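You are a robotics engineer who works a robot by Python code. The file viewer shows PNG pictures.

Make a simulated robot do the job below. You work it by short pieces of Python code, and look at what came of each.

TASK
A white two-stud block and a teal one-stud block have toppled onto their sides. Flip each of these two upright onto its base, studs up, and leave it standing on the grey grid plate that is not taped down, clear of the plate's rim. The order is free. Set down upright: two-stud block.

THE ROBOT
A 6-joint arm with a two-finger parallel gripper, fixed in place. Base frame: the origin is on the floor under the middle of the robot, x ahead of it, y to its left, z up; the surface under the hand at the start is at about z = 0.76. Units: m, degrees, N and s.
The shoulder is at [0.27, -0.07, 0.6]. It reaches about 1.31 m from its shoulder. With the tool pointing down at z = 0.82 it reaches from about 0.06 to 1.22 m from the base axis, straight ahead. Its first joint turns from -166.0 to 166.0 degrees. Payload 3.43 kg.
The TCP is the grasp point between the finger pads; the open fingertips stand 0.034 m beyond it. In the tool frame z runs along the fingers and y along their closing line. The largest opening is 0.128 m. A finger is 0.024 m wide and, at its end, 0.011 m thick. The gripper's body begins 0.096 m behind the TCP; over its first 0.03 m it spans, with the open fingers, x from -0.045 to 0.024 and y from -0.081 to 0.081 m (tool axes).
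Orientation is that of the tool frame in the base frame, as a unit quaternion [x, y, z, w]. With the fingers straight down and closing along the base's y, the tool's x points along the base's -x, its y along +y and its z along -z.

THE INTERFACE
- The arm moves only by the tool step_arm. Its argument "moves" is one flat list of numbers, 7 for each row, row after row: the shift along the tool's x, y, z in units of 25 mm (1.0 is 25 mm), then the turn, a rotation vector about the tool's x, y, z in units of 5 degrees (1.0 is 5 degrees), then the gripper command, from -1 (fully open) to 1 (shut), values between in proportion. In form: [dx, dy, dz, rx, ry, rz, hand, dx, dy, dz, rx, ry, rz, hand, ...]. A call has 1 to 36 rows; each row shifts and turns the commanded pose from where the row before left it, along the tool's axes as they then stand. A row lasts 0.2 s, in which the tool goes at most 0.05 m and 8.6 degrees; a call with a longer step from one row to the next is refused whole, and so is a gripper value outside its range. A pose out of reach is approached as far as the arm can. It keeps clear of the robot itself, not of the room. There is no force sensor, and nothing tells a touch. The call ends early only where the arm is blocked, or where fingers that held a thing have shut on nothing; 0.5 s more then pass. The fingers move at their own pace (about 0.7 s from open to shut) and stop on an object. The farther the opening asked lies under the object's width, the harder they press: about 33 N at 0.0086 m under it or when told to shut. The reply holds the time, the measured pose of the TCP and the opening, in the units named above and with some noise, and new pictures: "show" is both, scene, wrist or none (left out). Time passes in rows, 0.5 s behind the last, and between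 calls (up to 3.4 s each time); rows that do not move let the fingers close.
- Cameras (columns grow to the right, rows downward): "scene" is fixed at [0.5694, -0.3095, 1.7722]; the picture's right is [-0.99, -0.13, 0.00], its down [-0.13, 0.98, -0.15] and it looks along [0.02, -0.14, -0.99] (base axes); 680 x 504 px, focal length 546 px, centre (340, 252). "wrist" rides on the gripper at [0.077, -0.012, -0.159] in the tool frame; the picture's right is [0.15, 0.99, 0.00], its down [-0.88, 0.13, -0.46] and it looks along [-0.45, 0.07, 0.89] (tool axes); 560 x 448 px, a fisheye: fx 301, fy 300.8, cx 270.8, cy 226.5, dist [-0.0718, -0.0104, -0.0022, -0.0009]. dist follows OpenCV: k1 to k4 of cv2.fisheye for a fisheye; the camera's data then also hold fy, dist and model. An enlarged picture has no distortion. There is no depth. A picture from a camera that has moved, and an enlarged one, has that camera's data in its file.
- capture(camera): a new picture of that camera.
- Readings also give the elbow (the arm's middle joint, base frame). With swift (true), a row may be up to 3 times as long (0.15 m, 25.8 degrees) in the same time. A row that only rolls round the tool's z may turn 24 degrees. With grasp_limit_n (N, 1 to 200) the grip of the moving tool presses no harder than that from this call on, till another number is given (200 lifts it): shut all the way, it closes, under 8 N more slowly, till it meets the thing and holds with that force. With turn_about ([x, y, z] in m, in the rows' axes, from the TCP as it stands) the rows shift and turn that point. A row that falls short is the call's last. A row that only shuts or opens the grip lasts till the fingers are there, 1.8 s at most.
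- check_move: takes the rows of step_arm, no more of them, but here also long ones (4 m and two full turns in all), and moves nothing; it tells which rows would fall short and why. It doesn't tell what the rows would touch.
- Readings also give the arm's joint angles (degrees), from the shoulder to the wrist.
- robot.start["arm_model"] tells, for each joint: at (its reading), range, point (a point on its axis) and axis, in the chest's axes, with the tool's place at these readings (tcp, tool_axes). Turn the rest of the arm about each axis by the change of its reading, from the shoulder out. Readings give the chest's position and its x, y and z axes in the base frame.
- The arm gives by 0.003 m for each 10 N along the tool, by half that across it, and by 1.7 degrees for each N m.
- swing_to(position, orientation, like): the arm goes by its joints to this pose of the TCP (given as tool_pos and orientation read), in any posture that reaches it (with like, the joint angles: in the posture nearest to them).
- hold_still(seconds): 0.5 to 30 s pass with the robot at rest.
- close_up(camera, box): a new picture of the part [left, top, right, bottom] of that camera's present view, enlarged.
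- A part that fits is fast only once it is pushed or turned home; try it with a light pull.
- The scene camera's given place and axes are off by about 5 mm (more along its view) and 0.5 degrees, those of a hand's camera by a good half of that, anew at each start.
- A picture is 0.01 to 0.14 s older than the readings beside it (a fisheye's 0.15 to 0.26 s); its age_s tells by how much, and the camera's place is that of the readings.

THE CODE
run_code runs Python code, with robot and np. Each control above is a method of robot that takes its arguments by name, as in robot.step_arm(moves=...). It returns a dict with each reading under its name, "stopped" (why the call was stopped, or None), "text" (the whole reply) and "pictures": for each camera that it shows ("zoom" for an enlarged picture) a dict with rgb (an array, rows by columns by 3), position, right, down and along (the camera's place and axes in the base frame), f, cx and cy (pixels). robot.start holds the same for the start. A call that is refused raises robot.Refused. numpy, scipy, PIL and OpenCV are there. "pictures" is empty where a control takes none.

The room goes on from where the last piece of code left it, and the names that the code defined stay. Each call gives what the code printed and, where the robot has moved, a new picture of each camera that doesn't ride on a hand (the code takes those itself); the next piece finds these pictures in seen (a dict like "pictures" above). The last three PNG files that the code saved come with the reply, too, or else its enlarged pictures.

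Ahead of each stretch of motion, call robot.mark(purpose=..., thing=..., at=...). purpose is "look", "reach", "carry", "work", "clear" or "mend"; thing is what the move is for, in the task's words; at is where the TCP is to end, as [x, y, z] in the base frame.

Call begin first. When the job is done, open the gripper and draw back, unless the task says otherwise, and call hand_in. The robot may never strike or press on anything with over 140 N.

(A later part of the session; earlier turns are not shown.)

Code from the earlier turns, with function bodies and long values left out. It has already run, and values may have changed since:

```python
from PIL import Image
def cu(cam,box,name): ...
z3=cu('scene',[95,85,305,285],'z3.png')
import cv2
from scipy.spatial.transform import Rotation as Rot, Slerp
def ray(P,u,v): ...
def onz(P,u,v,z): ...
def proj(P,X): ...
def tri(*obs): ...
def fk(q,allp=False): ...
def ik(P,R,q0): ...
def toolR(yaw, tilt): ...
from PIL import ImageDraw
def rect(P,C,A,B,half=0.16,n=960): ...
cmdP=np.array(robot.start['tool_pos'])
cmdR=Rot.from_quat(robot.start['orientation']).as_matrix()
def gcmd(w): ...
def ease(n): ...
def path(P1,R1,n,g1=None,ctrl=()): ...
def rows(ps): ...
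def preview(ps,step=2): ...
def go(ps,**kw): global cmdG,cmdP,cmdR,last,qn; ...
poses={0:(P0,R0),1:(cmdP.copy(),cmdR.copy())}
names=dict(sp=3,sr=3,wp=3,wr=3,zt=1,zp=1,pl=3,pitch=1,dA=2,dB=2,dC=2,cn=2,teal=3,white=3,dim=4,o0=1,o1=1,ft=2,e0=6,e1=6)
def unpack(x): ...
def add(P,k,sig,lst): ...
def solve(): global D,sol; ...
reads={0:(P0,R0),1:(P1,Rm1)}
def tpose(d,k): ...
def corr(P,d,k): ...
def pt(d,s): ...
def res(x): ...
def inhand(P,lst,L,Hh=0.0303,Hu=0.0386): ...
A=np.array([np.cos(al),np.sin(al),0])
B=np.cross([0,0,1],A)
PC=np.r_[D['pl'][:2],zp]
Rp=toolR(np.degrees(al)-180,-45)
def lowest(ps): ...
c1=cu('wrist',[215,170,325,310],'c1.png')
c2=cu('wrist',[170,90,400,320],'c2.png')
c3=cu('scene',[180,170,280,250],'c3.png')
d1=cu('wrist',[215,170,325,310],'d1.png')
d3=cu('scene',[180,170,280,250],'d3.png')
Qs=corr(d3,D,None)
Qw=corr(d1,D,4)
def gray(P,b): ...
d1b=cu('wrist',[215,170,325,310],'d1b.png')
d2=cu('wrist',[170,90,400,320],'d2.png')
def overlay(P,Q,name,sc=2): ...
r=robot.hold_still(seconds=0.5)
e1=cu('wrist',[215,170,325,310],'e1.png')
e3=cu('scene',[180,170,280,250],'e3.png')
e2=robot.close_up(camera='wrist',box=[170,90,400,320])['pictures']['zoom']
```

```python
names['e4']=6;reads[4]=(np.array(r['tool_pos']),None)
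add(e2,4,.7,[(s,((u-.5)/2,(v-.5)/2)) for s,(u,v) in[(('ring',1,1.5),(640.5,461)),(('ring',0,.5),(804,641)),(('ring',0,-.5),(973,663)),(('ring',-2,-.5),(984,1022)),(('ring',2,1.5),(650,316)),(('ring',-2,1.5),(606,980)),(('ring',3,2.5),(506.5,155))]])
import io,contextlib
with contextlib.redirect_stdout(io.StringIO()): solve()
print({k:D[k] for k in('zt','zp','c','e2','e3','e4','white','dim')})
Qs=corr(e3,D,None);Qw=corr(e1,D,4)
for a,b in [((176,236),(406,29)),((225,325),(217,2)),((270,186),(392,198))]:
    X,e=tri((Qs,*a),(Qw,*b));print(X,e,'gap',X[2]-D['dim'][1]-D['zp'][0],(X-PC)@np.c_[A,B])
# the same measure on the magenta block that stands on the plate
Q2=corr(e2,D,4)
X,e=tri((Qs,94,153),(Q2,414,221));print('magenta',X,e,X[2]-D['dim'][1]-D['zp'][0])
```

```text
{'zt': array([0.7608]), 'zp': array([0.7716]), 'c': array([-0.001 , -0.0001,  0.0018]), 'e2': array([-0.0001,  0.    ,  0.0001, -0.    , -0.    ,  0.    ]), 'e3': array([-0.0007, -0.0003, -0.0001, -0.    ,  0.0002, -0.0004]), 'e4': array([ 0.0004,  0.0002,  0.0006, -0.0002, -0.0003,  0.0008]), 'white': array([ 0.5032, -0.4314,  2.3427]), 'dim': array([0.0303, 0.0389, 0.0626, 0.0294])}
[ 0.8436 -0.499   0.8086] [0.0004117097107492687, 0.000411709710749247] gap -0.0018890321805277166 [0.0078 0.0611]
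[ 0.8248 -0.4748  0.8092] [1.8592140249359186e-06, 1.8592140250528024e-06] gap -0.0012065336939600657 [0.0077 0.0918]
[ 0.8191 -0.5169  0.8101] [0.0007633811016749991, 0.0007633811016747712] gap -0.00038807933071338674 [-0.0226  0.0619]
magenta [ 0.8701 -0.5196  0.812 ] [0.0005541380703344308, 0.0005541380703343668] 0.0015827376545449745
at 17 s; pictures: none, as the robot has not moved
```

```python
Pb=cmdP-0.06*Rp[:,2]
robot.mark(purpose='clear',thing='teal one-stud block',at=Pb.tolist())
g=gcmd(0.058);cmdG=g
ps=[(cmdP,cmdR,g)]+path(Pb,Rp,5)
r=go(ps)
g1=cu('scene',[180,170,280,250],'g1.png')
g2=cu('wrist',[190,70,370,250],'g2.png')
C0=D['c'].copy();zt=D['zt'][0]
yw=-45.4;Rw=toolR(yw,45);Uw=-np.array([np.cos(np.radians(yw)),np.sin(np.radians(yw)),0])
Pw=np.r_[D['white'][:2],zt]+Uw*(0.039-0.0193)+[0,0,0.0375]
def path2(P1,R1,n,nr0,nr1,g1,ctrl):
    ps=path(P1,R1,n,g1,ctrl);s=np.r_[np.zeros(nr0),np.clip(ease(nr1-nr0),0,1),np.ones(n-nr1)]
    sl=Slerp([0,1],Rot.from_matrix([cmdR,R1]))
    return [(p,sl(si).as_matrix(),cmdG+(g1-cmdG)*si) for (p,_,_),si in zip(ps,s)]
ps=path2(Pw-C0,Rw,28,0,22,gcmd(0.095),[cmdP-0.09*Rp[:,2]+[-0.03,0.03,0],Pw-0.15*Rw[:,2]])
preview(ps);lowest(ps)
Bw=np.c_[Uw,[Uw[1],-Uw[0],0],[0,0,1]]
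for i,(p,R,g) in enumerate(ps):
    if i>12: print(i,[(Bw.T@(p+R@[0.012,y*(1-g)*0.032,.034]-np.r_[D['white'][:2],zt])).round(3) for y in(-1,1)])
```

```text
t: 18.8
tool_pos: [0.7698, -0.5363, 0.8543]
orientation: [0.875, 0.298, 0.361, -0.124]
gripper_width: 0.0581
joint angles: [58.0, 15.6, 0.0, 91.9, 45.4, 81.6, 73.6]
elbow: [0.3752, -0.2342, 1.1386]
joints allow a turn about the tool's z of: [90.0, -240.0]
chest position: [0.2706, -0.0023, 0.5983]
chest axes: [[1.0, 0.0001, -0.0015], [-0.0001, 1.0, 0.0023], [0.0015, -0.0023, 1.0]]
stopped None err [-0.0013 -0.0001  0.0028] [0.0075 0.1632 0.0342]
{'position': array([ 0.5694, -0.3095,  1.7722]), 'right': array([-0.9913, -0.1314,  0.    ]), 'down': array([-0.13  ,  0.9808, -0.1453]), 'along': array([ 0.0191, -0.144 , -0.9894]), 'f': 3437.2, 'cx': 1033.0, 'cy': 516.6, 'age_s': 0.05} (504, 680, 3)
{'position': array([ 0.7169, -0.5652,  1.022 ]), 'right': array([ 0.6871, -0.7197,  0.1   ]), 'down': array([-0.6678, -0.6798, -0.3029]), 'along': array([ 0.2859,  0.1413, -0.9478]), 'f': 789.0, 'cx': 248.3, 'cy': 493.2, 'age_s': 0.197} (560, 560, 3)
max step 0.026094686235817607 8.05882419029119
0 [ 0.77  -0.536  0.852] [ 0.56  0.43 -0.71] [58. 16.  0. 92. 45. 81. 73.]
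2 [ 0.764 -0.537  0.857] [ 0.53  0.41 -0.74] [58. 15.  0. 91. 43. 81. 70.]
4 [ 0.75  -0.535  0.865] [ 0.49  0.35 -0.8 ] [57. 13.  0. 91. 38. 80. 64.]
6 [ 0.724 -0.528  0.875] [ 0.43  0.25 -0.87] [56. 10.  0. 93. 31. 78. 55.]
8 [ 0.685 -0.512  0.885] [ 0.38  0.12 -0.92] [56.  4.  0. 98. 24. 73. 44.]
10 [ 0.64  -0.489  0.89 ] [ 0.36 -0.02 -0.93] [ 56.  -3.   0. 104.  18.  67.  32.]
12 [ 0.594 -0.464  0.89 ] [ 0.36 -0.17 -0.92] [ 57. -11.   0. 112.  14.  59.  20.]
14 [ 0.552 -0.44   0.885] [ 0.39 -0.31 -0.87] [ 58. -19.   0. 120.  12.  51.   6.]
16 [ 0.516 -0.419  0.875] [ 0.43 -0.42 -0.8 ] [ 61. -26.   0. 128.  15.  43. -11.]
18 [ 0.49  -0.405  0.859] [ 0.47 -0.48 -0.74] [ 65. -30.   0. 134.  22.  38. -28.]
20 [ 0.478 -0.401  0.838] [ 0.49 -0.5  -0.71] [ 68. -31.   0. 138.  28.  34. -40.]
22 [ 0.479 -0.405  0.819] [ 0.5  -0.5  -0.71] [ 68. -30.   0. 140.  31.  32. -44.]
24 [ 0.485 -0.412  0.805] [ 0.5  -0.5  -0.71] [ 67. -29.   0. 141.  33.  29. -45.]
26 [ 0.49  -0.417  0.797] [ 0.5  -0.5  -0.71] [ 67. -28.   0. 141.  34.  28. -46.]
27 [ 0.49  -0.417  0.796] [ 0.5  -0.5  -0.71] [ 67. -27.   0. 141.  34.  28. -46.]
would fall short: row 20, 21 (row 20: the arm would meet the robot's body; short by 0.007 m and 2.0 degrees; another posture of the arm reaches the last pose)
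0 {'tip': np.float64(0.819), 'body': np.float64(0.888), 'cam': np.float64(1.022)} [ 0.659 -0.52   0.93 ] [ 0.631 -0.644  1.03 ]
2 {'tip': np.float64(0.821), 'body': np.float64(0.893), 'cam': np.float64(1.025)} [ 0.652 -0.52   0.934] [ 0.631 -0.638  1.042]
4 {'tip': np.float64(0.824), 'body': np.float64(0.903), 'cam': np.float64(1.029)} [ 0.637 -0.52   0.941] [ 0.628 -0.623  1.064]
6 {'tip': np.float64(0.829), 'body': np.float64(0.918), 'cam': np.float64(1.029)} [ 0.61  -0.514  0.95 ] [ 0.617 -0.591  1.092]
8 {'tip': np.float64(0.836), 'body': np.float64(0.935), 'cam': np.float64(1.022)} [ 0.57  -0.501  0.958] [ 0.589 -0.542  1.114]
10 {'tip': np.float64(0.842), 'body': np.float64(0.95), 'cam': np.float64(1.006)} [ 0.525 -0.482  0.963] [ 0.55  -0.483  1.123]
12 {'tip': np.float64(0.841), 'body': np.float64(0.946), 'cam': np.float64(0.983)} [ 0.479 -0.459  0.964] [ 0.504 -0.421  1.119]
14 {'tip': np.float64(0.839), 'body': np.float64(0.937), 'cam': np.float64(0.954)} [ 0.437 -0.438  0.96 ] [ 0.454 -0.362  1.102]
16 {'tip': np.float64(0.834), 'body': np.float64(0.925), 'cam': np.float64(0.922)} [ 0.402 -0.419  0.951] [ 0.407 -0.315  1.074]
18 {'tip': np.float64(0.823), 'body': np.float64(0.909), 'cam': np.float64(0.893)} [ 0.377 -0.406  0.936] [ 0.372 -0.286  1.044]
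20 {'tip': np.float64(0.805), 'body': np.float64(0.889), 'cam': np.float64(0.867)} [ 0.366 -0.402  0.916] [ 0.355 -0.275  1.016]
22 {'tip': np.float64(0.787), 'body': np.float64(0.87), 'cam': np.float64(0.848)} [ 0.367 -0.406  0.897] [ 0.355 -0.279  0.996]
24 {'tip': np.float64(0.773), 'body': np.float64(0.856), 'cam': np.float64(0.833)} [ 0.373 -0.413  0.883] [ 0.361 -0.286  0.982]
26 {'tip': np.float64(0.765), 'body': np.float64(0.848), 'cam': np.float64(0.826)} [ 0.377 -0.418  0.875] [ 0.366 -0.291  0.974]
13 [array([-0.05 ,  0.009,  0.081]), array([-0.087,  0.08 ,  0.106])]
14 [array([-0.033, -0.003,  0.079]), array([-0.062,  0.075,  0.101])]
15 [array([-0.017, -0.014,  0.076]), array([-0.039,  0.07 ,  0.094])]
16 [array([-0.003, -0.023,  0.073]), array([-0.019,  0.065,  0.086])]
17 [array([ 0.008, -0.03 ,  0.068]), array([-0.002,  0.061,  0.077])]
18 [array([ 0.017, -0.036,  0.062]), array([0.011, 0.057, 0.067])]
19 [array([ 0.023, -0.04 ,  0.054]), array([0.02 , 0.054, 0.056])]
20 [array([ 0.024, -0.043,  0.045]), array([0.024, 0.051, 0.045])]
21 [array([ 0.023, -0.045,  0.035]), array([0.023, 0.05 , 0.035])]
22 [array([ 0.02 , -0.046,  0.026]), array([0.02 , 0.049, 0.026])]
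23 [array([ 0.016, -0.046,  0.018]), array([0.016, 0.049, 0.018])]
24 [array([ 0.011, -0.047,  0.012]), array([0.011, 0.048, 0.012])]
25 [array([ 0.007, -0.047,  0.007]), array([0.007, 0.048, 0.007])]
26 [array([ 0.004, -0.047,  0.004]), array([0.004, 0.048, 0.004])]
27 [array([ 0.003, -0.047,  0.003]), array([0.003, 0.048, 0.003])]
at 19 s; pictures: scene, g1.png, g2.png
```

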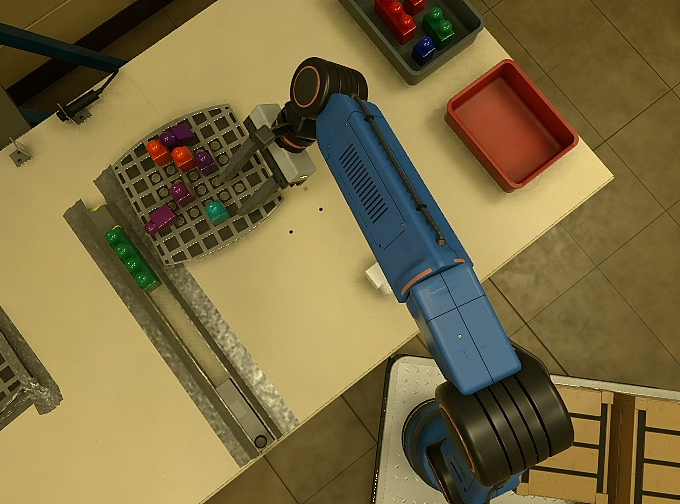

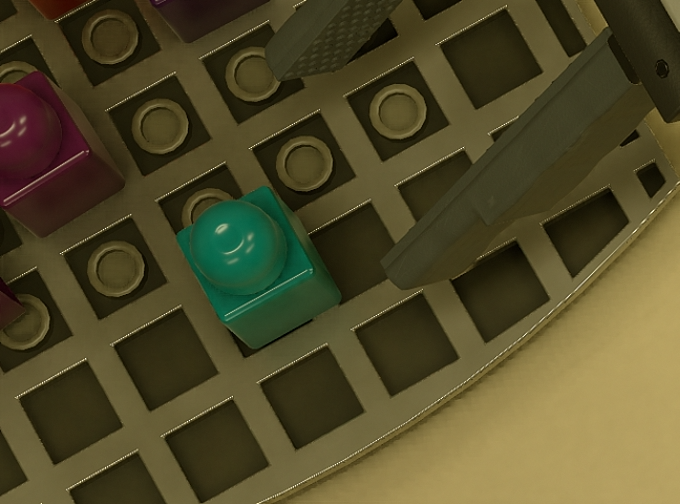

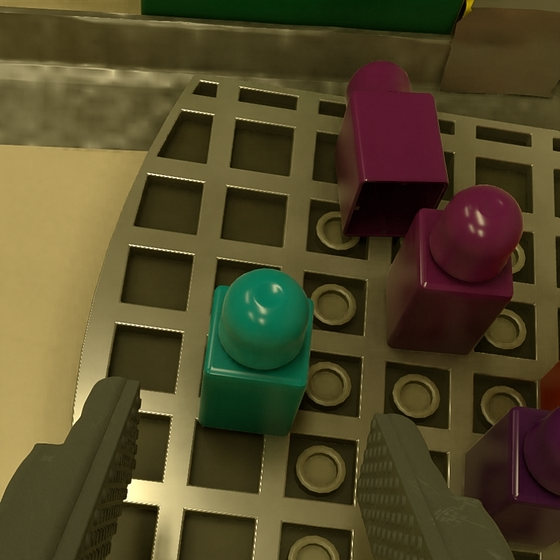

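```python
Rw=toolR(yw,40)
Pw=np.r_[D['white'][:2],zt]+Uw*(0.0379-0.0193)+[0,0,0.039]
ps=path2(Pw-C0,Rw,25,0,21,gcmd(0.095),[cmdP-0.07*Rp[:,2]+[-0.03,0.03,0],Pw+[0,0,0.115]+0.01*Uw])
preview(ps)
for i,(p,R,g) in enumerate(ps):
    if i>12: print(i,[(Bw.T@(p+R@[0.012,y*(1-g)*0.032,.034]-np.r_[D['white'][:2],zt])).round(3) for y in(-1,1)])
```

```text
max step 0.0242174777629255 8.265032651460913
0 [ 0.77  -0.536  0.852] [ 0.56  0.43 -0.71] [58. 16.  0. 92. 45. 81. 73.]
2 [ 0.763 -0.536  0.856] [ 0.53  0.41 -0.74] [58. 15.  0. 91. 42. 81. 70.]
4 [ 0.748 -0.533  0.865] [ 0.48  0.36 -0.8 ] [57. 13.  0. 91. 37. 81. 63.]
6 [ 0.719 -0.525  0.875] [ 0.41  0.26 -0.87] [56.  9.  0. 93. 30. 78. 53.]
8 [ 0.679 -0.509  0.884] [ 0.36  0.13 -0.92] [56.  4.  0. 98. 23. 74. 41.]
10 [ 0.635 -0.49   0.888] [ 0.34 -0.02 -0.94] [ 56.  -3.   0. 104.  17.  68.  29.]
12 [ 0.592 -0.469  0.886] [ 0.34 -0.16 -0.93] [ 57. -10.   0. 112.  13.  60.  16.]
14 [ 0.552 -0.449  0.877] [ 0.37 -0.3  -0.88] [ 58. -17.   0. 120.  12.  51.   1.]
16 [ 0.52  -0.433  0.861] [ 0.41 -0.39 -0.82] [ 61. -23.   0. 127.  14.  43. -14.]
18 [ 0.5   -0.422  0.839] [ 0.44 -0.44 -0.78] [ 64. -26.   0. 133.  19.  38. -28.]
20 [ 0.492 -0.418  0.818] [ 0.45 -0.46 -0.77] [ 65. -27.   0. 136.  23.  34. -34.]
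22 [ 0.491 -0.418  0.803] [ 0.45 -0.46 -0.77] [ 65. -26.   0. 138.  24.  33. -36.]
24 [ 0.491 -0.418  0.798] [ 0.45 -0.46 -0.77] [ 65. -26.   0. 138.  24.  32. -37.]
every row is in reach
13 [array([-0.055, -0.001,  0.076]), array([-0.088,  0.075,  0.098])]
14 [array([-0.041, -0.013,  0.073]), array([-0.066,  0.069,  0.091])]
15 [array([-0.028, -0.024,  0.068]), array([-0.045,  0.064,  0.081])]
16 [array([-0.017, -0.032,  0.061]), array([-0.028,  0.059,  0.07 ])]
17 [array([-0.007, -0.038,  0.053]), array([-0.014,  0.055,  0.058])]
18 [array([-0.001, -0.042,  0.043]), array([-0.004,  0.052,  0.045])]
19 [array([ 0.002, -0.045,  0.033]), array([0.002, 0.05 , 0.034])]
20 [array([ 0.004, -0.046,  0.023]), array([0.004, 0.049, 0.023])]
21 [array([ 0.005, -0.047,  0.015]), array([0.005, 0.048, 0.015])]
22 [array([ 0.006, -0.047,  0.009]), array([0.006, 0.048, 0.009])]
23 [array([ 0.005, -0.047,  0.005]), array([0.005, 0.048, 0.005])]
24 [array([ 0.005, -0.047,  0.003]), array([0.005, 0.048, 0.003])]
at 19 s; pictures: scene
```

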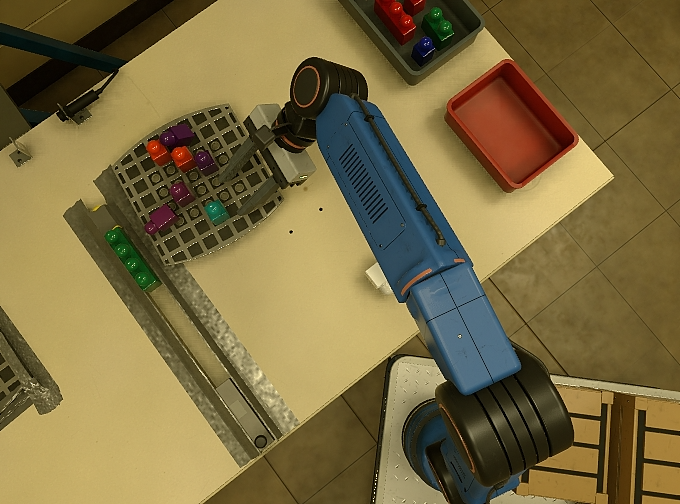

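```python
robot.mark(purpose='reach',thing='white two-stud block',at=Pw.tolist())
r=go(ps)
h1=cu('wrist',[170,120,380,290],'h1.png')
h2=cu('scene',[345,235,425,310],'h2.png')
```

```text
t: 24.2
tool_pos: [0.4885, -0.4185, 0.8016]
orientation: [0.362, 0.868, -0.13, 0.315]
gripper_width: 0.0951
joint angles: [65.9, -26.4, 0.0, 137.9, 24.8, 32.9, -37.3]
elbow: [0.1852, 0.1237, 1.1324]
joints allow a turn about the tool's z of: [210.0, -130.0]
chest position: [0.2714, -0.0007, 0.5998]
chest axes: [[1.0, 0.0, -0.0011], [0.0, 1.0, 0.0005], [0.0011, -0.0005, 1.0]]
stopped None err [-0.0027 -0.0004  0.0036] [0.213  0.019  0.1724]
{'position': array([ 0.3674, -0.312 ,  0.8739]), 'right': array([ 0.6231,  0.7768, -0.092 ]), 'down': array([ 0.3608, -0.1811,  0.9149]), 'along': array([ 0.694 , -0.6032, -0.3931]), 'f': 718.4, 'cx': 267.4, 'cy': 340.8, 'age_s': 0.169} (560, 560, 3)
{'position': array([ 0.5694, -0.3095,  1.7722]), 'right': array([-0.9913, -0.1314,  0.    ]), 'down': array([-0.13  ,  0.9808, -0.1453]), 'along': array([ 0.0191, -0.144 , -0.9894]), 'f': 3666.3, 'cx': 37.6, 'cy': 114.2, 'age_s': 0.023} (504, 680, 3)
at 24 s; pictures: scene, h1.png, h2.png
```

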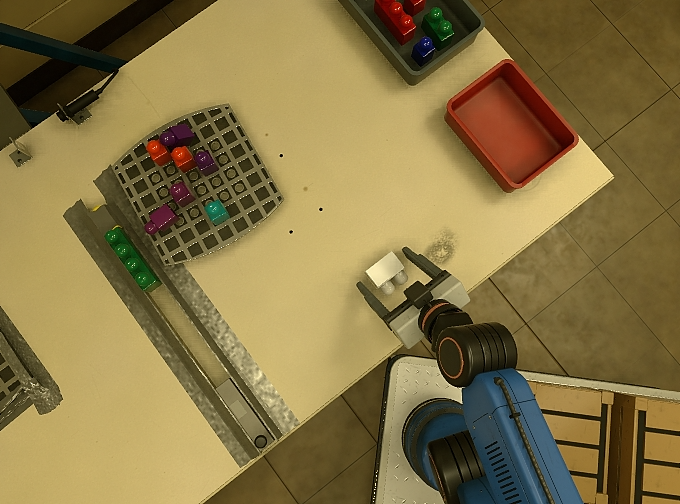

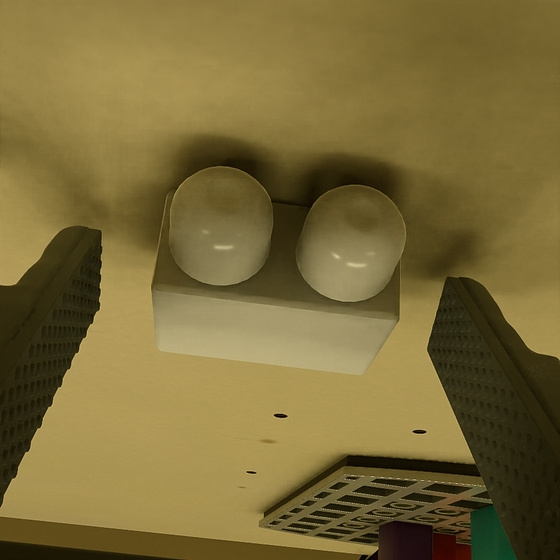

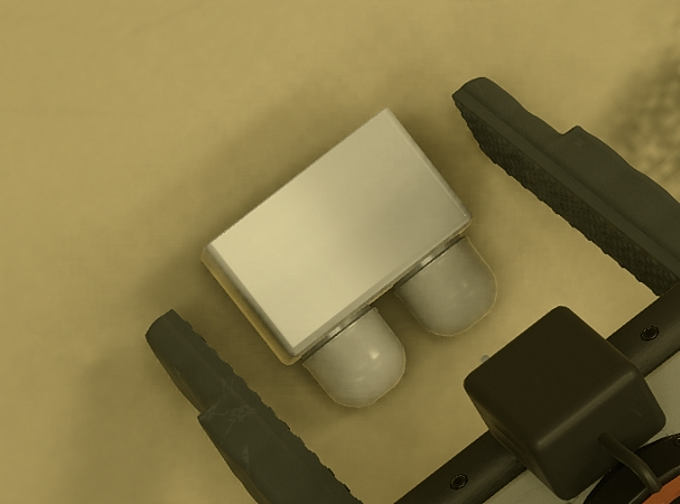

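```python
r=go([(cmdP,cmdR,1.0)],grasp_limit_n=18)
poses[5]=(cmdP.copy(),cmdR.copy());rd5=(np.array(r['tool_pos']),None)
i1=cu('wrist',[200,150,350,290],'i1.png')
i2=cu('scene',[345,235,425,310],'i2.png')
al=D['pl'][2];A=np.array([np.cos(al),np.sin(al),0]);B=np.cross([0,0,1],A);PC=np.r_[D['pl'][:2],D['zp']]
Rq=toolR(np.degrees(al)-180,-50)
whiteT=PC-0.066*A+0.057*B
Pq=whiteT+[0,0,0.0385]-A*(0.040-0.015)
print(Rq@Rw.T@Bw,Pq)
Pa=Pq+[0,0,0.02]-C0
ps=path(Pa,Rq,22,ctrl=[cmdP+[0,0,0.10],Pa+[0,0,0.08]-0.03*A])
preview(ps);lowest(ps)
```

```text
t: 26.2
tool_pos: [0.4887, -0.4188, 0.8017]
orientation: [0.362, 0.868, -0.132, 0.314]
gripper_width: 0.0628
joint angles: [65.8, -26.4, 0.0, 137.9, 24.6, 32.7, -37.2]
elbow: [0.1824, 0.1239, 1.1328]
joints allow a turn about the tool's z of: [210.0, -130.0]
chest position: [0.2714, -0.0007, 0.5998]
chest axes: [[1.0, 0.0, -0.001], [0.0, 1.0, 0.0005], [0.001, -0.0005, 1.0]]
stopped None err [-0.0025 -0.0007  0.0037] [0.0559 0.2014 0.0849]
{'position': array([ 0.3676, -0.3121,  0.8739]), 'right': array([ 0.623 ,  0.7764, -0.0949]), 'down': array([ 0.3618, -0.1785,  0.915 ]), 'along': array([ 0.6934, -0.6044, -0.3921]), 'f': 1064.3, 'cx': 263.4, 'cy': 305.3, 'age_s': 0.196} (560, 560, 3)
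{'position': array([ 0.5694, -0.3095,  1.7722]), 'right': array([-0.9913, -0.1314,  0.    ]), 'down': array([-0.13  ,  0.9808, -0.1453]), 'along': array([ 0.0191, -0.144 , -0.9894]), 'f': 3666.3, 'cx': 37.6, 'cy': 114.2, 'age_s': 0.05} (504, 680, 3)
[[ 0.      0.6109 -0.7917]
 [-0.     -0.7917 -0.6109]
 [ 1.     -0.      0.    ]] [ 0.7669 -0.5619  0.8101]
max step 0.029718402103252724 8.057726647852688
0 [ 0.491 -0.418  0.799] [ 0.45 -0.45 -0.77] [ 65. -26.   0. 138.  24.  32. -36.]
2 [ 0.493 -0.419  0.811] [ 0.43 -0.42 -0.8 ] [ 65. -25.   0. 135.  21.  36. -28.]
4 [ 0.502 -0.425  0.831] [ 0.4  -0.35 -0.85] [ 64. -23.   0. 130.  17.  44. -15.]
6 [ 0.528 -0.441  0.854] [ 0.37 -0.23 -0.9 ] [ 62. -17.   0. 122.  15.  54.   0.]
8 [ 0.571 -0.467  0.872] [ 0.35 -0.09 -0.93] [ 61. -10.   0. 113.  17.  63.  14.]
10 [ 0.621 -0.497  0.881] [ 0.36  0.06 -0.93] [ 60.  -2.   0. 104.  21.  71.  27.]
12 [ 0.672 -0.525  0.88 ] [ 0.4   0.2  -0.89] [59.  6.  0. 96. 27. 77. 40.]
14 [ 0.718 -0.549  0.87 ] [ 0.46  0.33 -0.83] [59. 12.  0. 91. 35. 81. 51.]
16 [ 0.75  -0.561  0.854] [ 0.53  0.41 -0.74] [60. 17.  0. 90. 42. 83. 61.]
18 [ 0.764 -0.563  0.838] [ 0.58  0.45 -0.68] [60. 19.  0. 91. 47. 83. 66.]
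20 [ 0.768 -0.562  0.829] [ 0.6   0.47 -0.65] [60. 19.  0. 92. 50. 82. 68.]
21 [ 0.768 -0.562  0.828] [ 0.61  0.47 -0.64] [61. 19.  0. 92. 50. 82. 68.]
every row is in reach
0 {'tip': np.float64(0.765), 'body': np.float64(0.857), 'cam': np.float64(0.843)} [ 0.384 -0.425  0.884] [ 0.379 -0.305  0.992]
2 {'tip': np.float64(0.774), 'body': np.float64(0.868), 'cam': np.float64(0.86)} [ 0.385 -0.426  0.894] [ 0.385 -0.313  1.01 ]
4 {'tip': np.float64(0.789), 'body': np.float64(0.888), 'cam': np.float64(0.892)} [ 0.392 -0.432  0.912] [ 0.402 -0.337  1.042]
6 {'tip': np.float64(0.808), 'body': np.float64(0.912), 'cam': np.float64(0.935)} [ 0.417 -0.448  0.933] [ 0.437 -0.383  1.08 ]
8 {'tip': np.float64(0.824), 'body': np.float64(0.931), 'cam': np.float64(0.975)} [ 0.457 -0.472  0.948] [ 0.483 -0.446  1.105]
10 {'tip': np.float64(0.832), 'body': np.float64(0.937), 'cam': np.float64(1.004)} [ 0.505 -0.499  0.954] [ 0.53  -0.513  1.113]
12 {'tip': np.float64(0.831), 'body': np.float64(0.925), 'cam': np.float64(1.022)} [ 0.555 -0.524  0.951] [ 0.572 -0.576  1.103]
14 {'tip': np.float64(0.825), 'body': np.float64(0.906), 'cam': np.float64(1.026)} [ 0.601 -0.543  0.941] [ 0.603 -0.63   1.077]
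16 {'tip': np.float64(0.814), 'body': np.float64(0.884), 'cam': np.float64(1.017)} [ 0.633 -0.552  0.924] [ 0.618 -0.664  1.04 ]
18 {'tip': np.float64(0.804), 'body': np.float64(0.866), 'cam': np.float64(1.004)} [ 0.647 -0.552  0.909] [ 0.619 -0.676  1.009]
20 {'tip': np.float64(0.798), 'body': np.float64(0.857), 'cam': np.float64(0.996)} [ 0.651 -0.55   0.9  ] [ 0.617 -0.679  0.991]
at 26 s; pictures: scene, i1.png, i2.png
```

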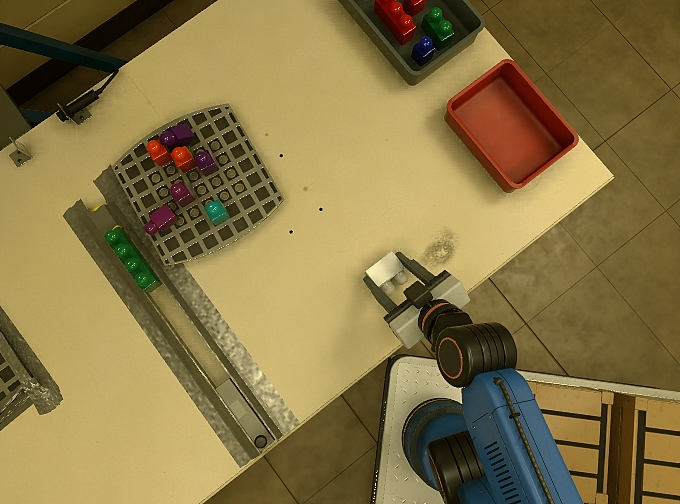

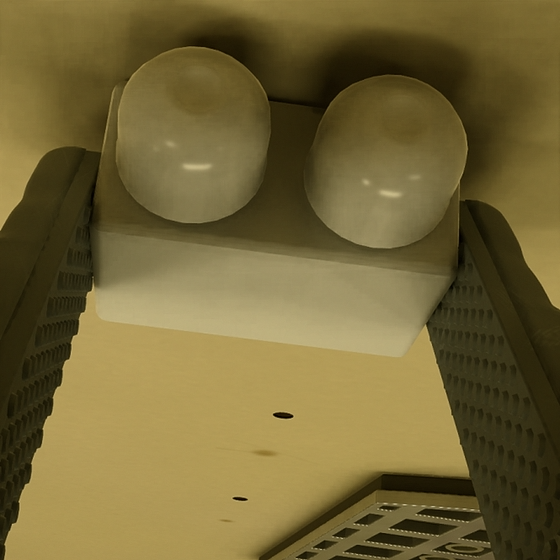

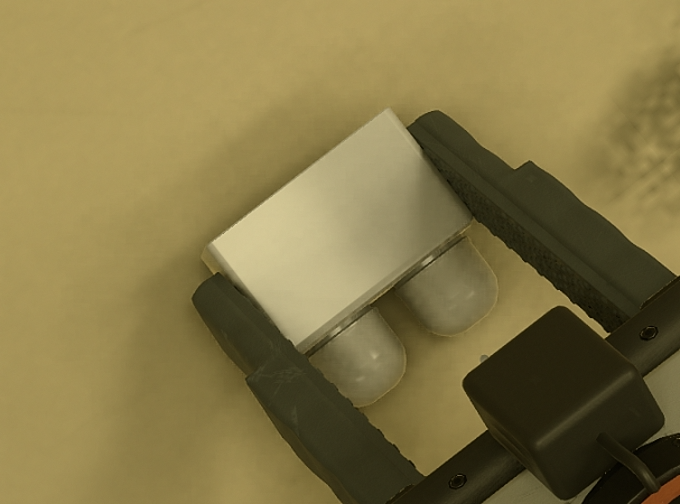

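```python
robot.mark(purpose='carry',thing='white two-stud block',at=Pq.tolist())
r=go(ps)
poses[6]=(cmdP.copy(),cmdR.copy());rd6=(np.array(r['tool_pos']),None)
j1=cu('wrist',[200,150,350,290],'j1.png')
j2=cu('wrist',[170,70,400,300],'j2.png')
j3=cu('scene',[180,160,280,240],'j3.png')
```

```text
t: 30.9
tool_pos: [0.7675, -0.5629, 0.8298]
orientation: [0.858, 0.292, 0.399, -0.138]
gripper_width: 0.0628
joint angles: [60.5, 18.8, 0.0, 92.0, 49.9, 82.7, 68.9]
elbow: [0.3831, -0.2679, 1.1251]
joints allow a turn about the tool's z of: [100.0, -240.0]
chest position: [0.2714, -0.0005, 0.5989]
chest axes: [[1.0, 0.0, -0.0016], [0.0, 1.0, 0.0026], [0.0016, -0.0026, 1.0]]
stopped None err [-0.0005 -0.0011  0.0015] [0.1441 0.169  0.0384]
{'position': array([ 0.7018, -0.5993,  0.9923]), 'right': array([ 0.678 , -0.7269,  0.1088]), 'down': array([-0.6464, -0.6601, -0.3827]), 'along': array([ 0.35  ,  0.1892, -0.9174]), 'f': 1064.3, 'cx': 263.4, 'cy': 305.3, 'age_s': 0.181} (560, 560, 3)
{'position': array([ 0.7018, -0.5993,  0.9923]), 'right': array([ 0.678 , -0.7269,  0.1088]), 'down': array([-0.6464, -0.6601, -0.3827]), 'along': array([ 0.35  ,  0.1892, -0.9174]), 'f': 596.1, 'cx': 239.4, 'cy': 392.8, 'age_s': 0.181} (560, 560, 3)
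{'position': array([ 0.5694, -0.3095,  1.7722]), 'right': array([-0.9913, -0.1314,  0.    ]), 'down': array([-0.13  ,  0.9808, -0.1453]), 'along': array([ 0.0191, -0.144 , -0.9894]), 'f': 3437.2, 'cx': 1033.0, 'cy': 579.6, 'age_s': 0.034} (504, 680, 3)
at 31 s; pictures: scene, j1.png, j2.png, j3.png
```

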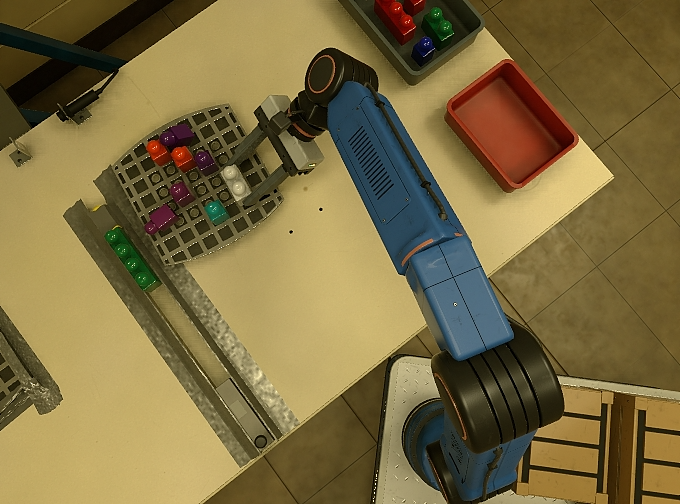

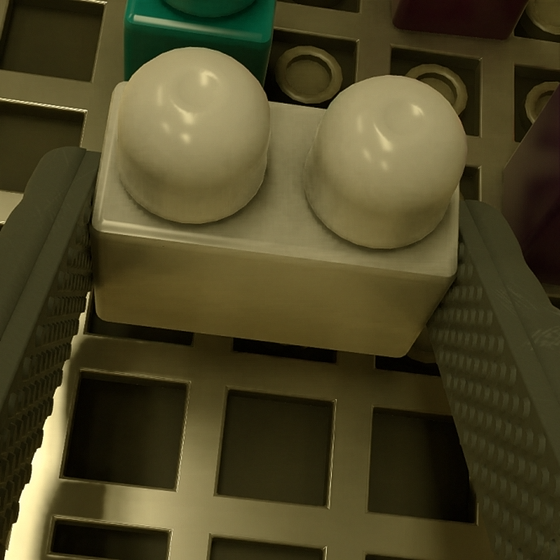

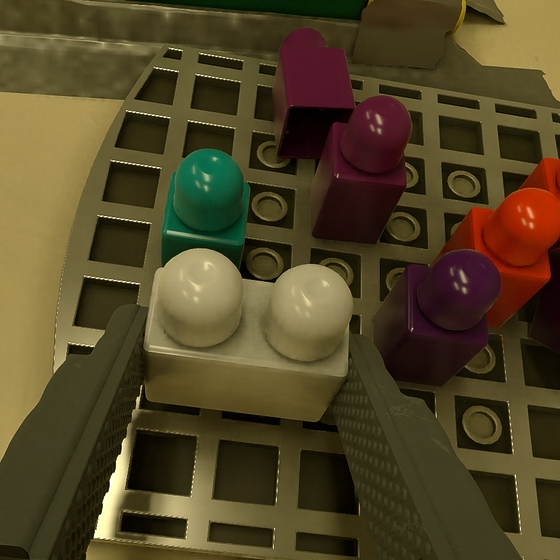

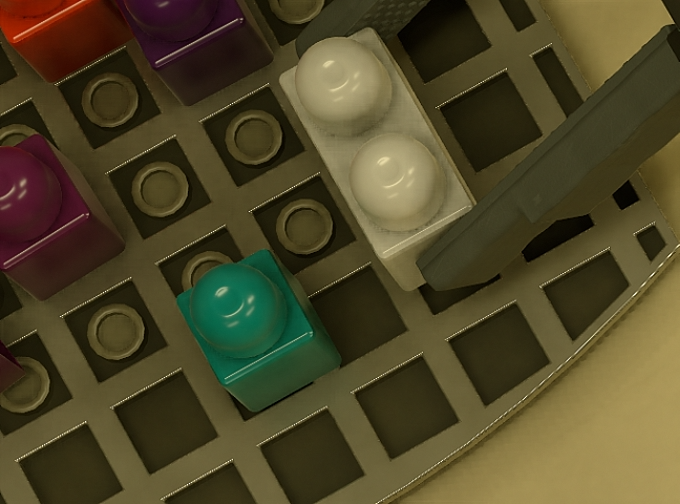

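```python
names['e5']=6;names['e6']=6;reads[5]=rd5;reads[6]=rd6
add(j2,6,.8,[(('ring',1,1.5),(269,206.5)),(('ring',0,1.5),(264,263.5)),(('ring',1,-.5),(402,226.5)),(('ring',2,-1.5),(463.5,184.5)),(('ring',-2,-.5),(481.5,424.5)),(('ring',-3,1.5),(246,472))])
add(i1,5,1,[(('dA',),(283,415.3)),(('dC',),(240,498.7))])
with contextlib.redirect_stdout(io.StringIO()): solve()
print({k:D[k] for k in('zt','zp','c','e5','e6','white','dim')})
Qs=corr(j3,D,None);Qw=corr(j1,D,6);Q2=corr(j2,D,6)
for a,b in [((380,256),(117,83)),((372,26),(458,277))]:
    X,e=tri((Qs,*a),(Qw,*b));print(X,e,'gap',X[2]-D['dim'][1]-D['zp'][0],(X-PC)@np.c_[A,B])
for a,b in [((270,249),(245,244)),((318,336),(162,232))]:
    X,e=tri((Qs,*a),(Q2,*b));print('teal',X,e,'gap',X[2]-D['dim'][1]-D['zp'][0],(X-PC)@np.c_[A,B])
p2,R2=tpose(D,5);base=np.r_[D['white'][:2],D['zt']+.015]-Uw*D['dim'][1]/2
p3,R3=tpose(D,6);print('gap by grasp',(p3+R3@R2.T@(base-p2))[2]-D['zp'])
```

```text
{'zt': array([0.7604]), 'zp': array([0.771]), 'c': array([-0.0011, -0.0003,  0.002 ]), 'e5': array([-0.0001, -0.    ,  0.0013, -0.0004, -0.0006,  0.0004]), 'e6': array([ 0.0006, -0.0002,  0.0003,  0.0001, -0.0011, -0.0003]), 'white': array([ 0.503 , -0.4318,  2.3435]), 'dim': array([0.0304, 0.0389, 0.0626, 0.0295])}
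[ 0.781  -0.5139  0.8312] [0.0007505037664628777, 0.0007505037664627504] gap 0.0212950352322403 [-0.0506  0.0864]
[ 0.7946 -0.5801  0.8317] [0.00011495047204992559, 0.0001149504720500712] gap 0.02173582283843145 [-0.0802  0.0257]
teal [ 0.8191 -0.5171  0.8109] [0.0012616172807269493, 0.001261617280727093] gap 0.0009980732994138153 [-0.0224  0.0606]
teal [ 0.801  -0.4933  0.8109] [0.0008131501366946424, 0.0008131501366948179] gap 0.0010070966041620943 [-0.0222  0.0905]
gap by grasp [0.0215]
at 31 s; pictures: none, as the robot has not moved
```

```python
r=go(path(cmdP-[0,0,0.0213],Rq,6))
k1=cu('wrist',[200,150,350,290],'k1.png')
k3=cu('scene',[180,160,280,240],'k3.png')
print('block shift in hand',cv2.phaseCorrelate(gray(j1,(120,90,450,270)),gray(k1,(120,90,450,270))))
print('plate shift',cv2.phaseCorrelate(gray(j3,(20,400,400,500)),gray(k3,(20,400,400,500))))
```

```text
t: 32.4
tool_pos: [0.7661, -0.5621, 0.8103]
orientation: [0.858, 0.291, 0.402, -0.136]
gripper_width: 0.0628
joint angles: [60.6, 19.3, 0.0, 93.9, 50.3, 81.3, 66.9]
elbow: [0.3843, -0.2713, 1.1247]
joints allow a turn about the tool's z of: [100.0, -240.0]
chest position: [0.2713, -0.0003, 0.5989]
chest axes: [[1.0, 0.0, -0.0014], [0.0, 1.0, 0.0023], [0.0014, -0.0023, 1.0]]
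stopped None err [-0.0019 -0.0003  0.0033] [ 0.0938 -0.1773 -0.1984]
{'position': array([ 0.7005, -0.5984,  0.9717]), 'right': array([ 0.676 , -0.7286,  0.1105]), 'down': array([-0.6462, -0.6581, -0.3864]), 'along': array([ 0.3542,  0.1899, -0.9157]), 'f': 1064.3, 'cx': 263.4, 'cy': 305.3, 'age_s': 0.176} (560, 560, 3)
{'position': array([ 0.5694, -0.3095,  1.7722]), 'right': array([-0.9913, -0.1314,  0.    ]), 'down': array([-0.13  ,  0.9808, -0.1453]), 'along': array([ 0.0191, -0.144 , -0.9894]), 'f': 3437.2, 'cx': 1033.0, 'cy': 579.6, 'age_s': 0.03} (504, 680, 3)
block shift in hand ((-0.08030028103442532, 0.037334483172330124), 0.9072815532448851)
plate shift ((0.01839649784844255, -0.012294192203462728), 1.0039645075798034)
at 32 s; pictures: scene, k1.png, k3.png
```

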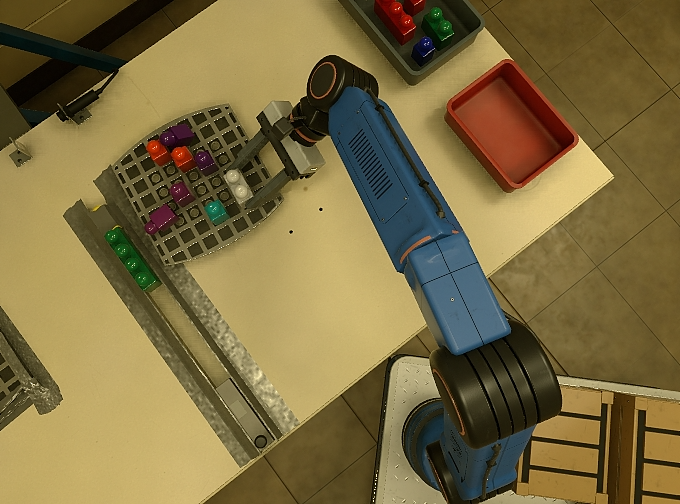

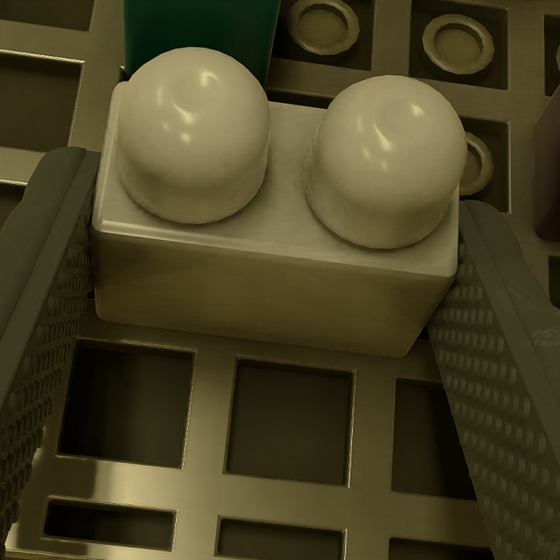

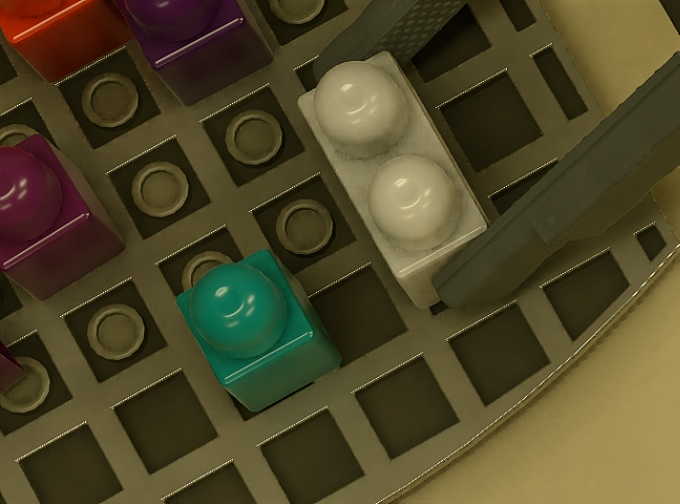

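```python
Pb=cmdP-0.13*Rq[:,2]+[0,0,0.05]
robot.mark(purpose='clear',thing='white two-stud block',at=Pb.tolist())
g=gcmd(0.084);cmdG=g
pp=path(Pb,Rq,9,ctrl=[cmdP-0.09*Rq[:,2]])
gs=[g]*4+list(np.linspace(g,-1,6)[1:])
ps=[(cmdP,cmdR,g)]+[(p,R,gi) for (p,R,_),gi in zip(pp,gs)]
r=go(ps)
l1=cu('scene',[180,160,280,240],'l1.png')
l2=cu('wrist',[190,50,370,220],'l2.png')
l3=robot.close_up(camera='scene',box=[95,85,305,285])['pictures']['zoom']
rect(corr(l3,D,None),np.r_[D['pl'][:2],D['zp']],A,B).save('rect.png')
print('white shift on release',cv2.phaseCorrelate(gray(k3,(320,70,450,250)),gray(l1,(320,70,450,250))))
print('plate shift since start',cv2.phaseCorrelate(gray(z3,(110,40,400,300)),gray(l3,(110,40,400,300))))
```

```text
t: 35.7
tool_pos: [0.688, -0.6214, 0.9422]
orientation: [0.858, 0.291, 0.4, -0.137]
gripper_width: 0.1275
joint angles: [68.5, 18.9, 0.0, 78.7, 47.9, 97.2, 73.8]
elbow: [0.3546, -0.2817, 1.1295]
joints allow a turn about the tool's z of: [90.0, -240.0]
chest position: [0.2714, -0.0005, 0.5989]
chest axes: [[1.0, 0.0, -0.0014], [0.0, 1.0, 0.0026], [0.0014, -0.0026, 1.0]]
stopped None err [-0.0011  0.0013  0.0017] [ 0.1252  0.0528 -0.1214]
{'position': array([ 0.5694, -0.3095,  1.7722]), 'right': array([-0.9913, -0.1314,  0.    ]), 'down': array([-0.13  ,  0.9808, -0.1453]), 'along': array([ 0.0191, -0.144 , -0.9894]), 'f': 3437.2, 'cx': 1033.0, 'cy': 579.6, 'age_s': 0.036} (504, 680, 3)
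{'position': array([ 0.6216, -0.6588,  1.1029]), 'right': array([ 0.6793, -0.7255,  0.1097]), 'down': array([-0.6452, -0.6619, -0.3816]), 'along': array([ 0.3496,  0.1885, -0.9178]), 'f': 756.1, 'cx': 248.0, 'cy': 565.6, 'age_s': 0.182} (560, 560, 3)
white shift on release ((0.33869236047159745, 0.6197445887729884), 0.8524235694791064)
plate shift since start ((0.053047339646184355, 0.008714105531453242), 0.953777325335844)
at 36 s; pictures: scene, l1.png, l2.png, rect.png
```

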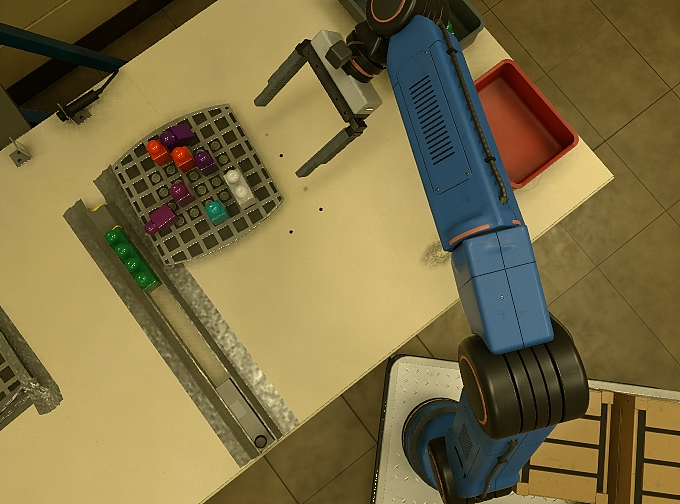

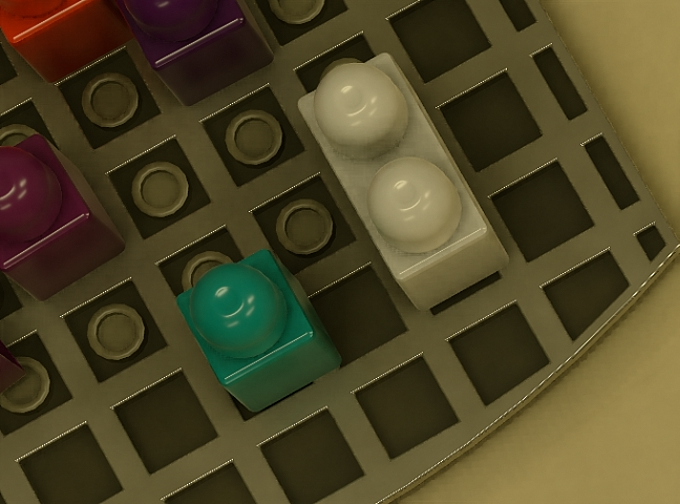

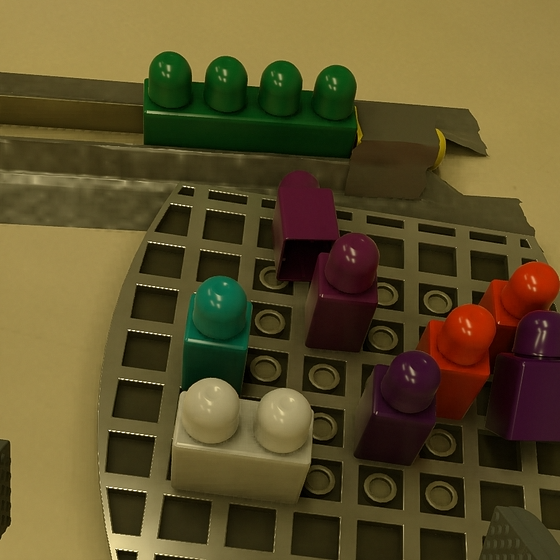

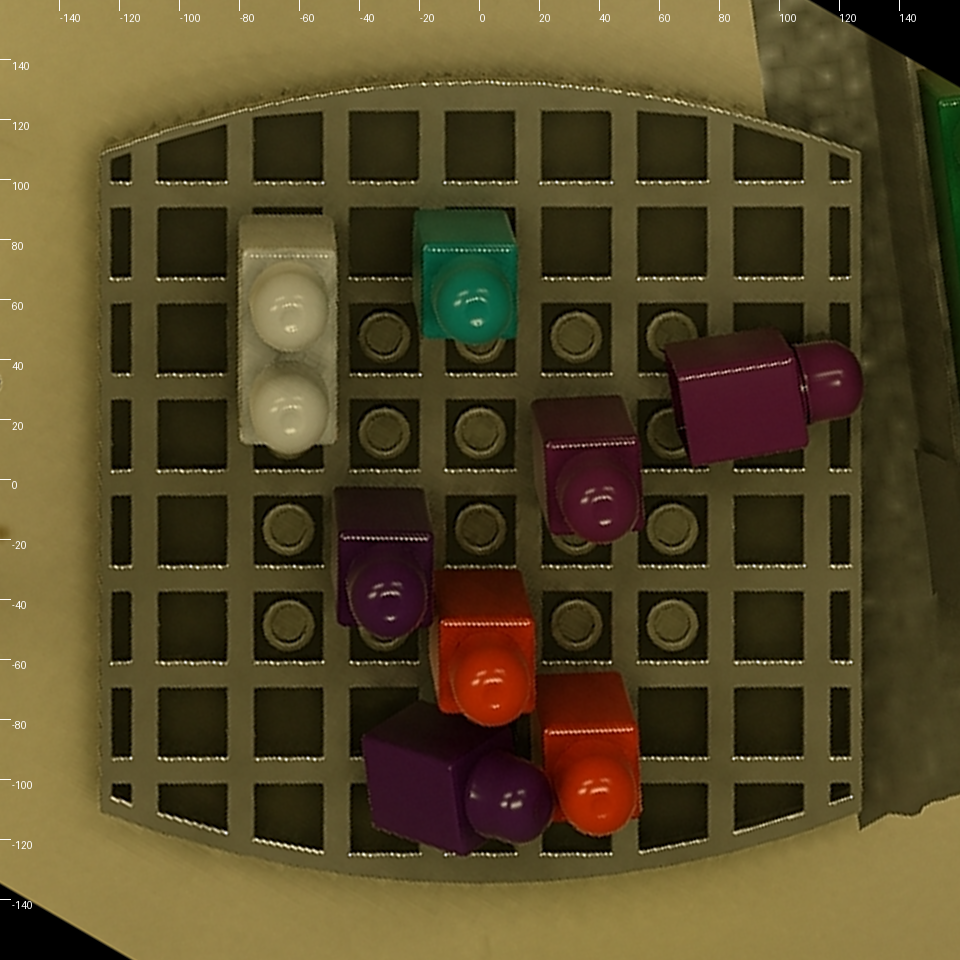

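Request:
hand_in()

```text
Handed in.
```

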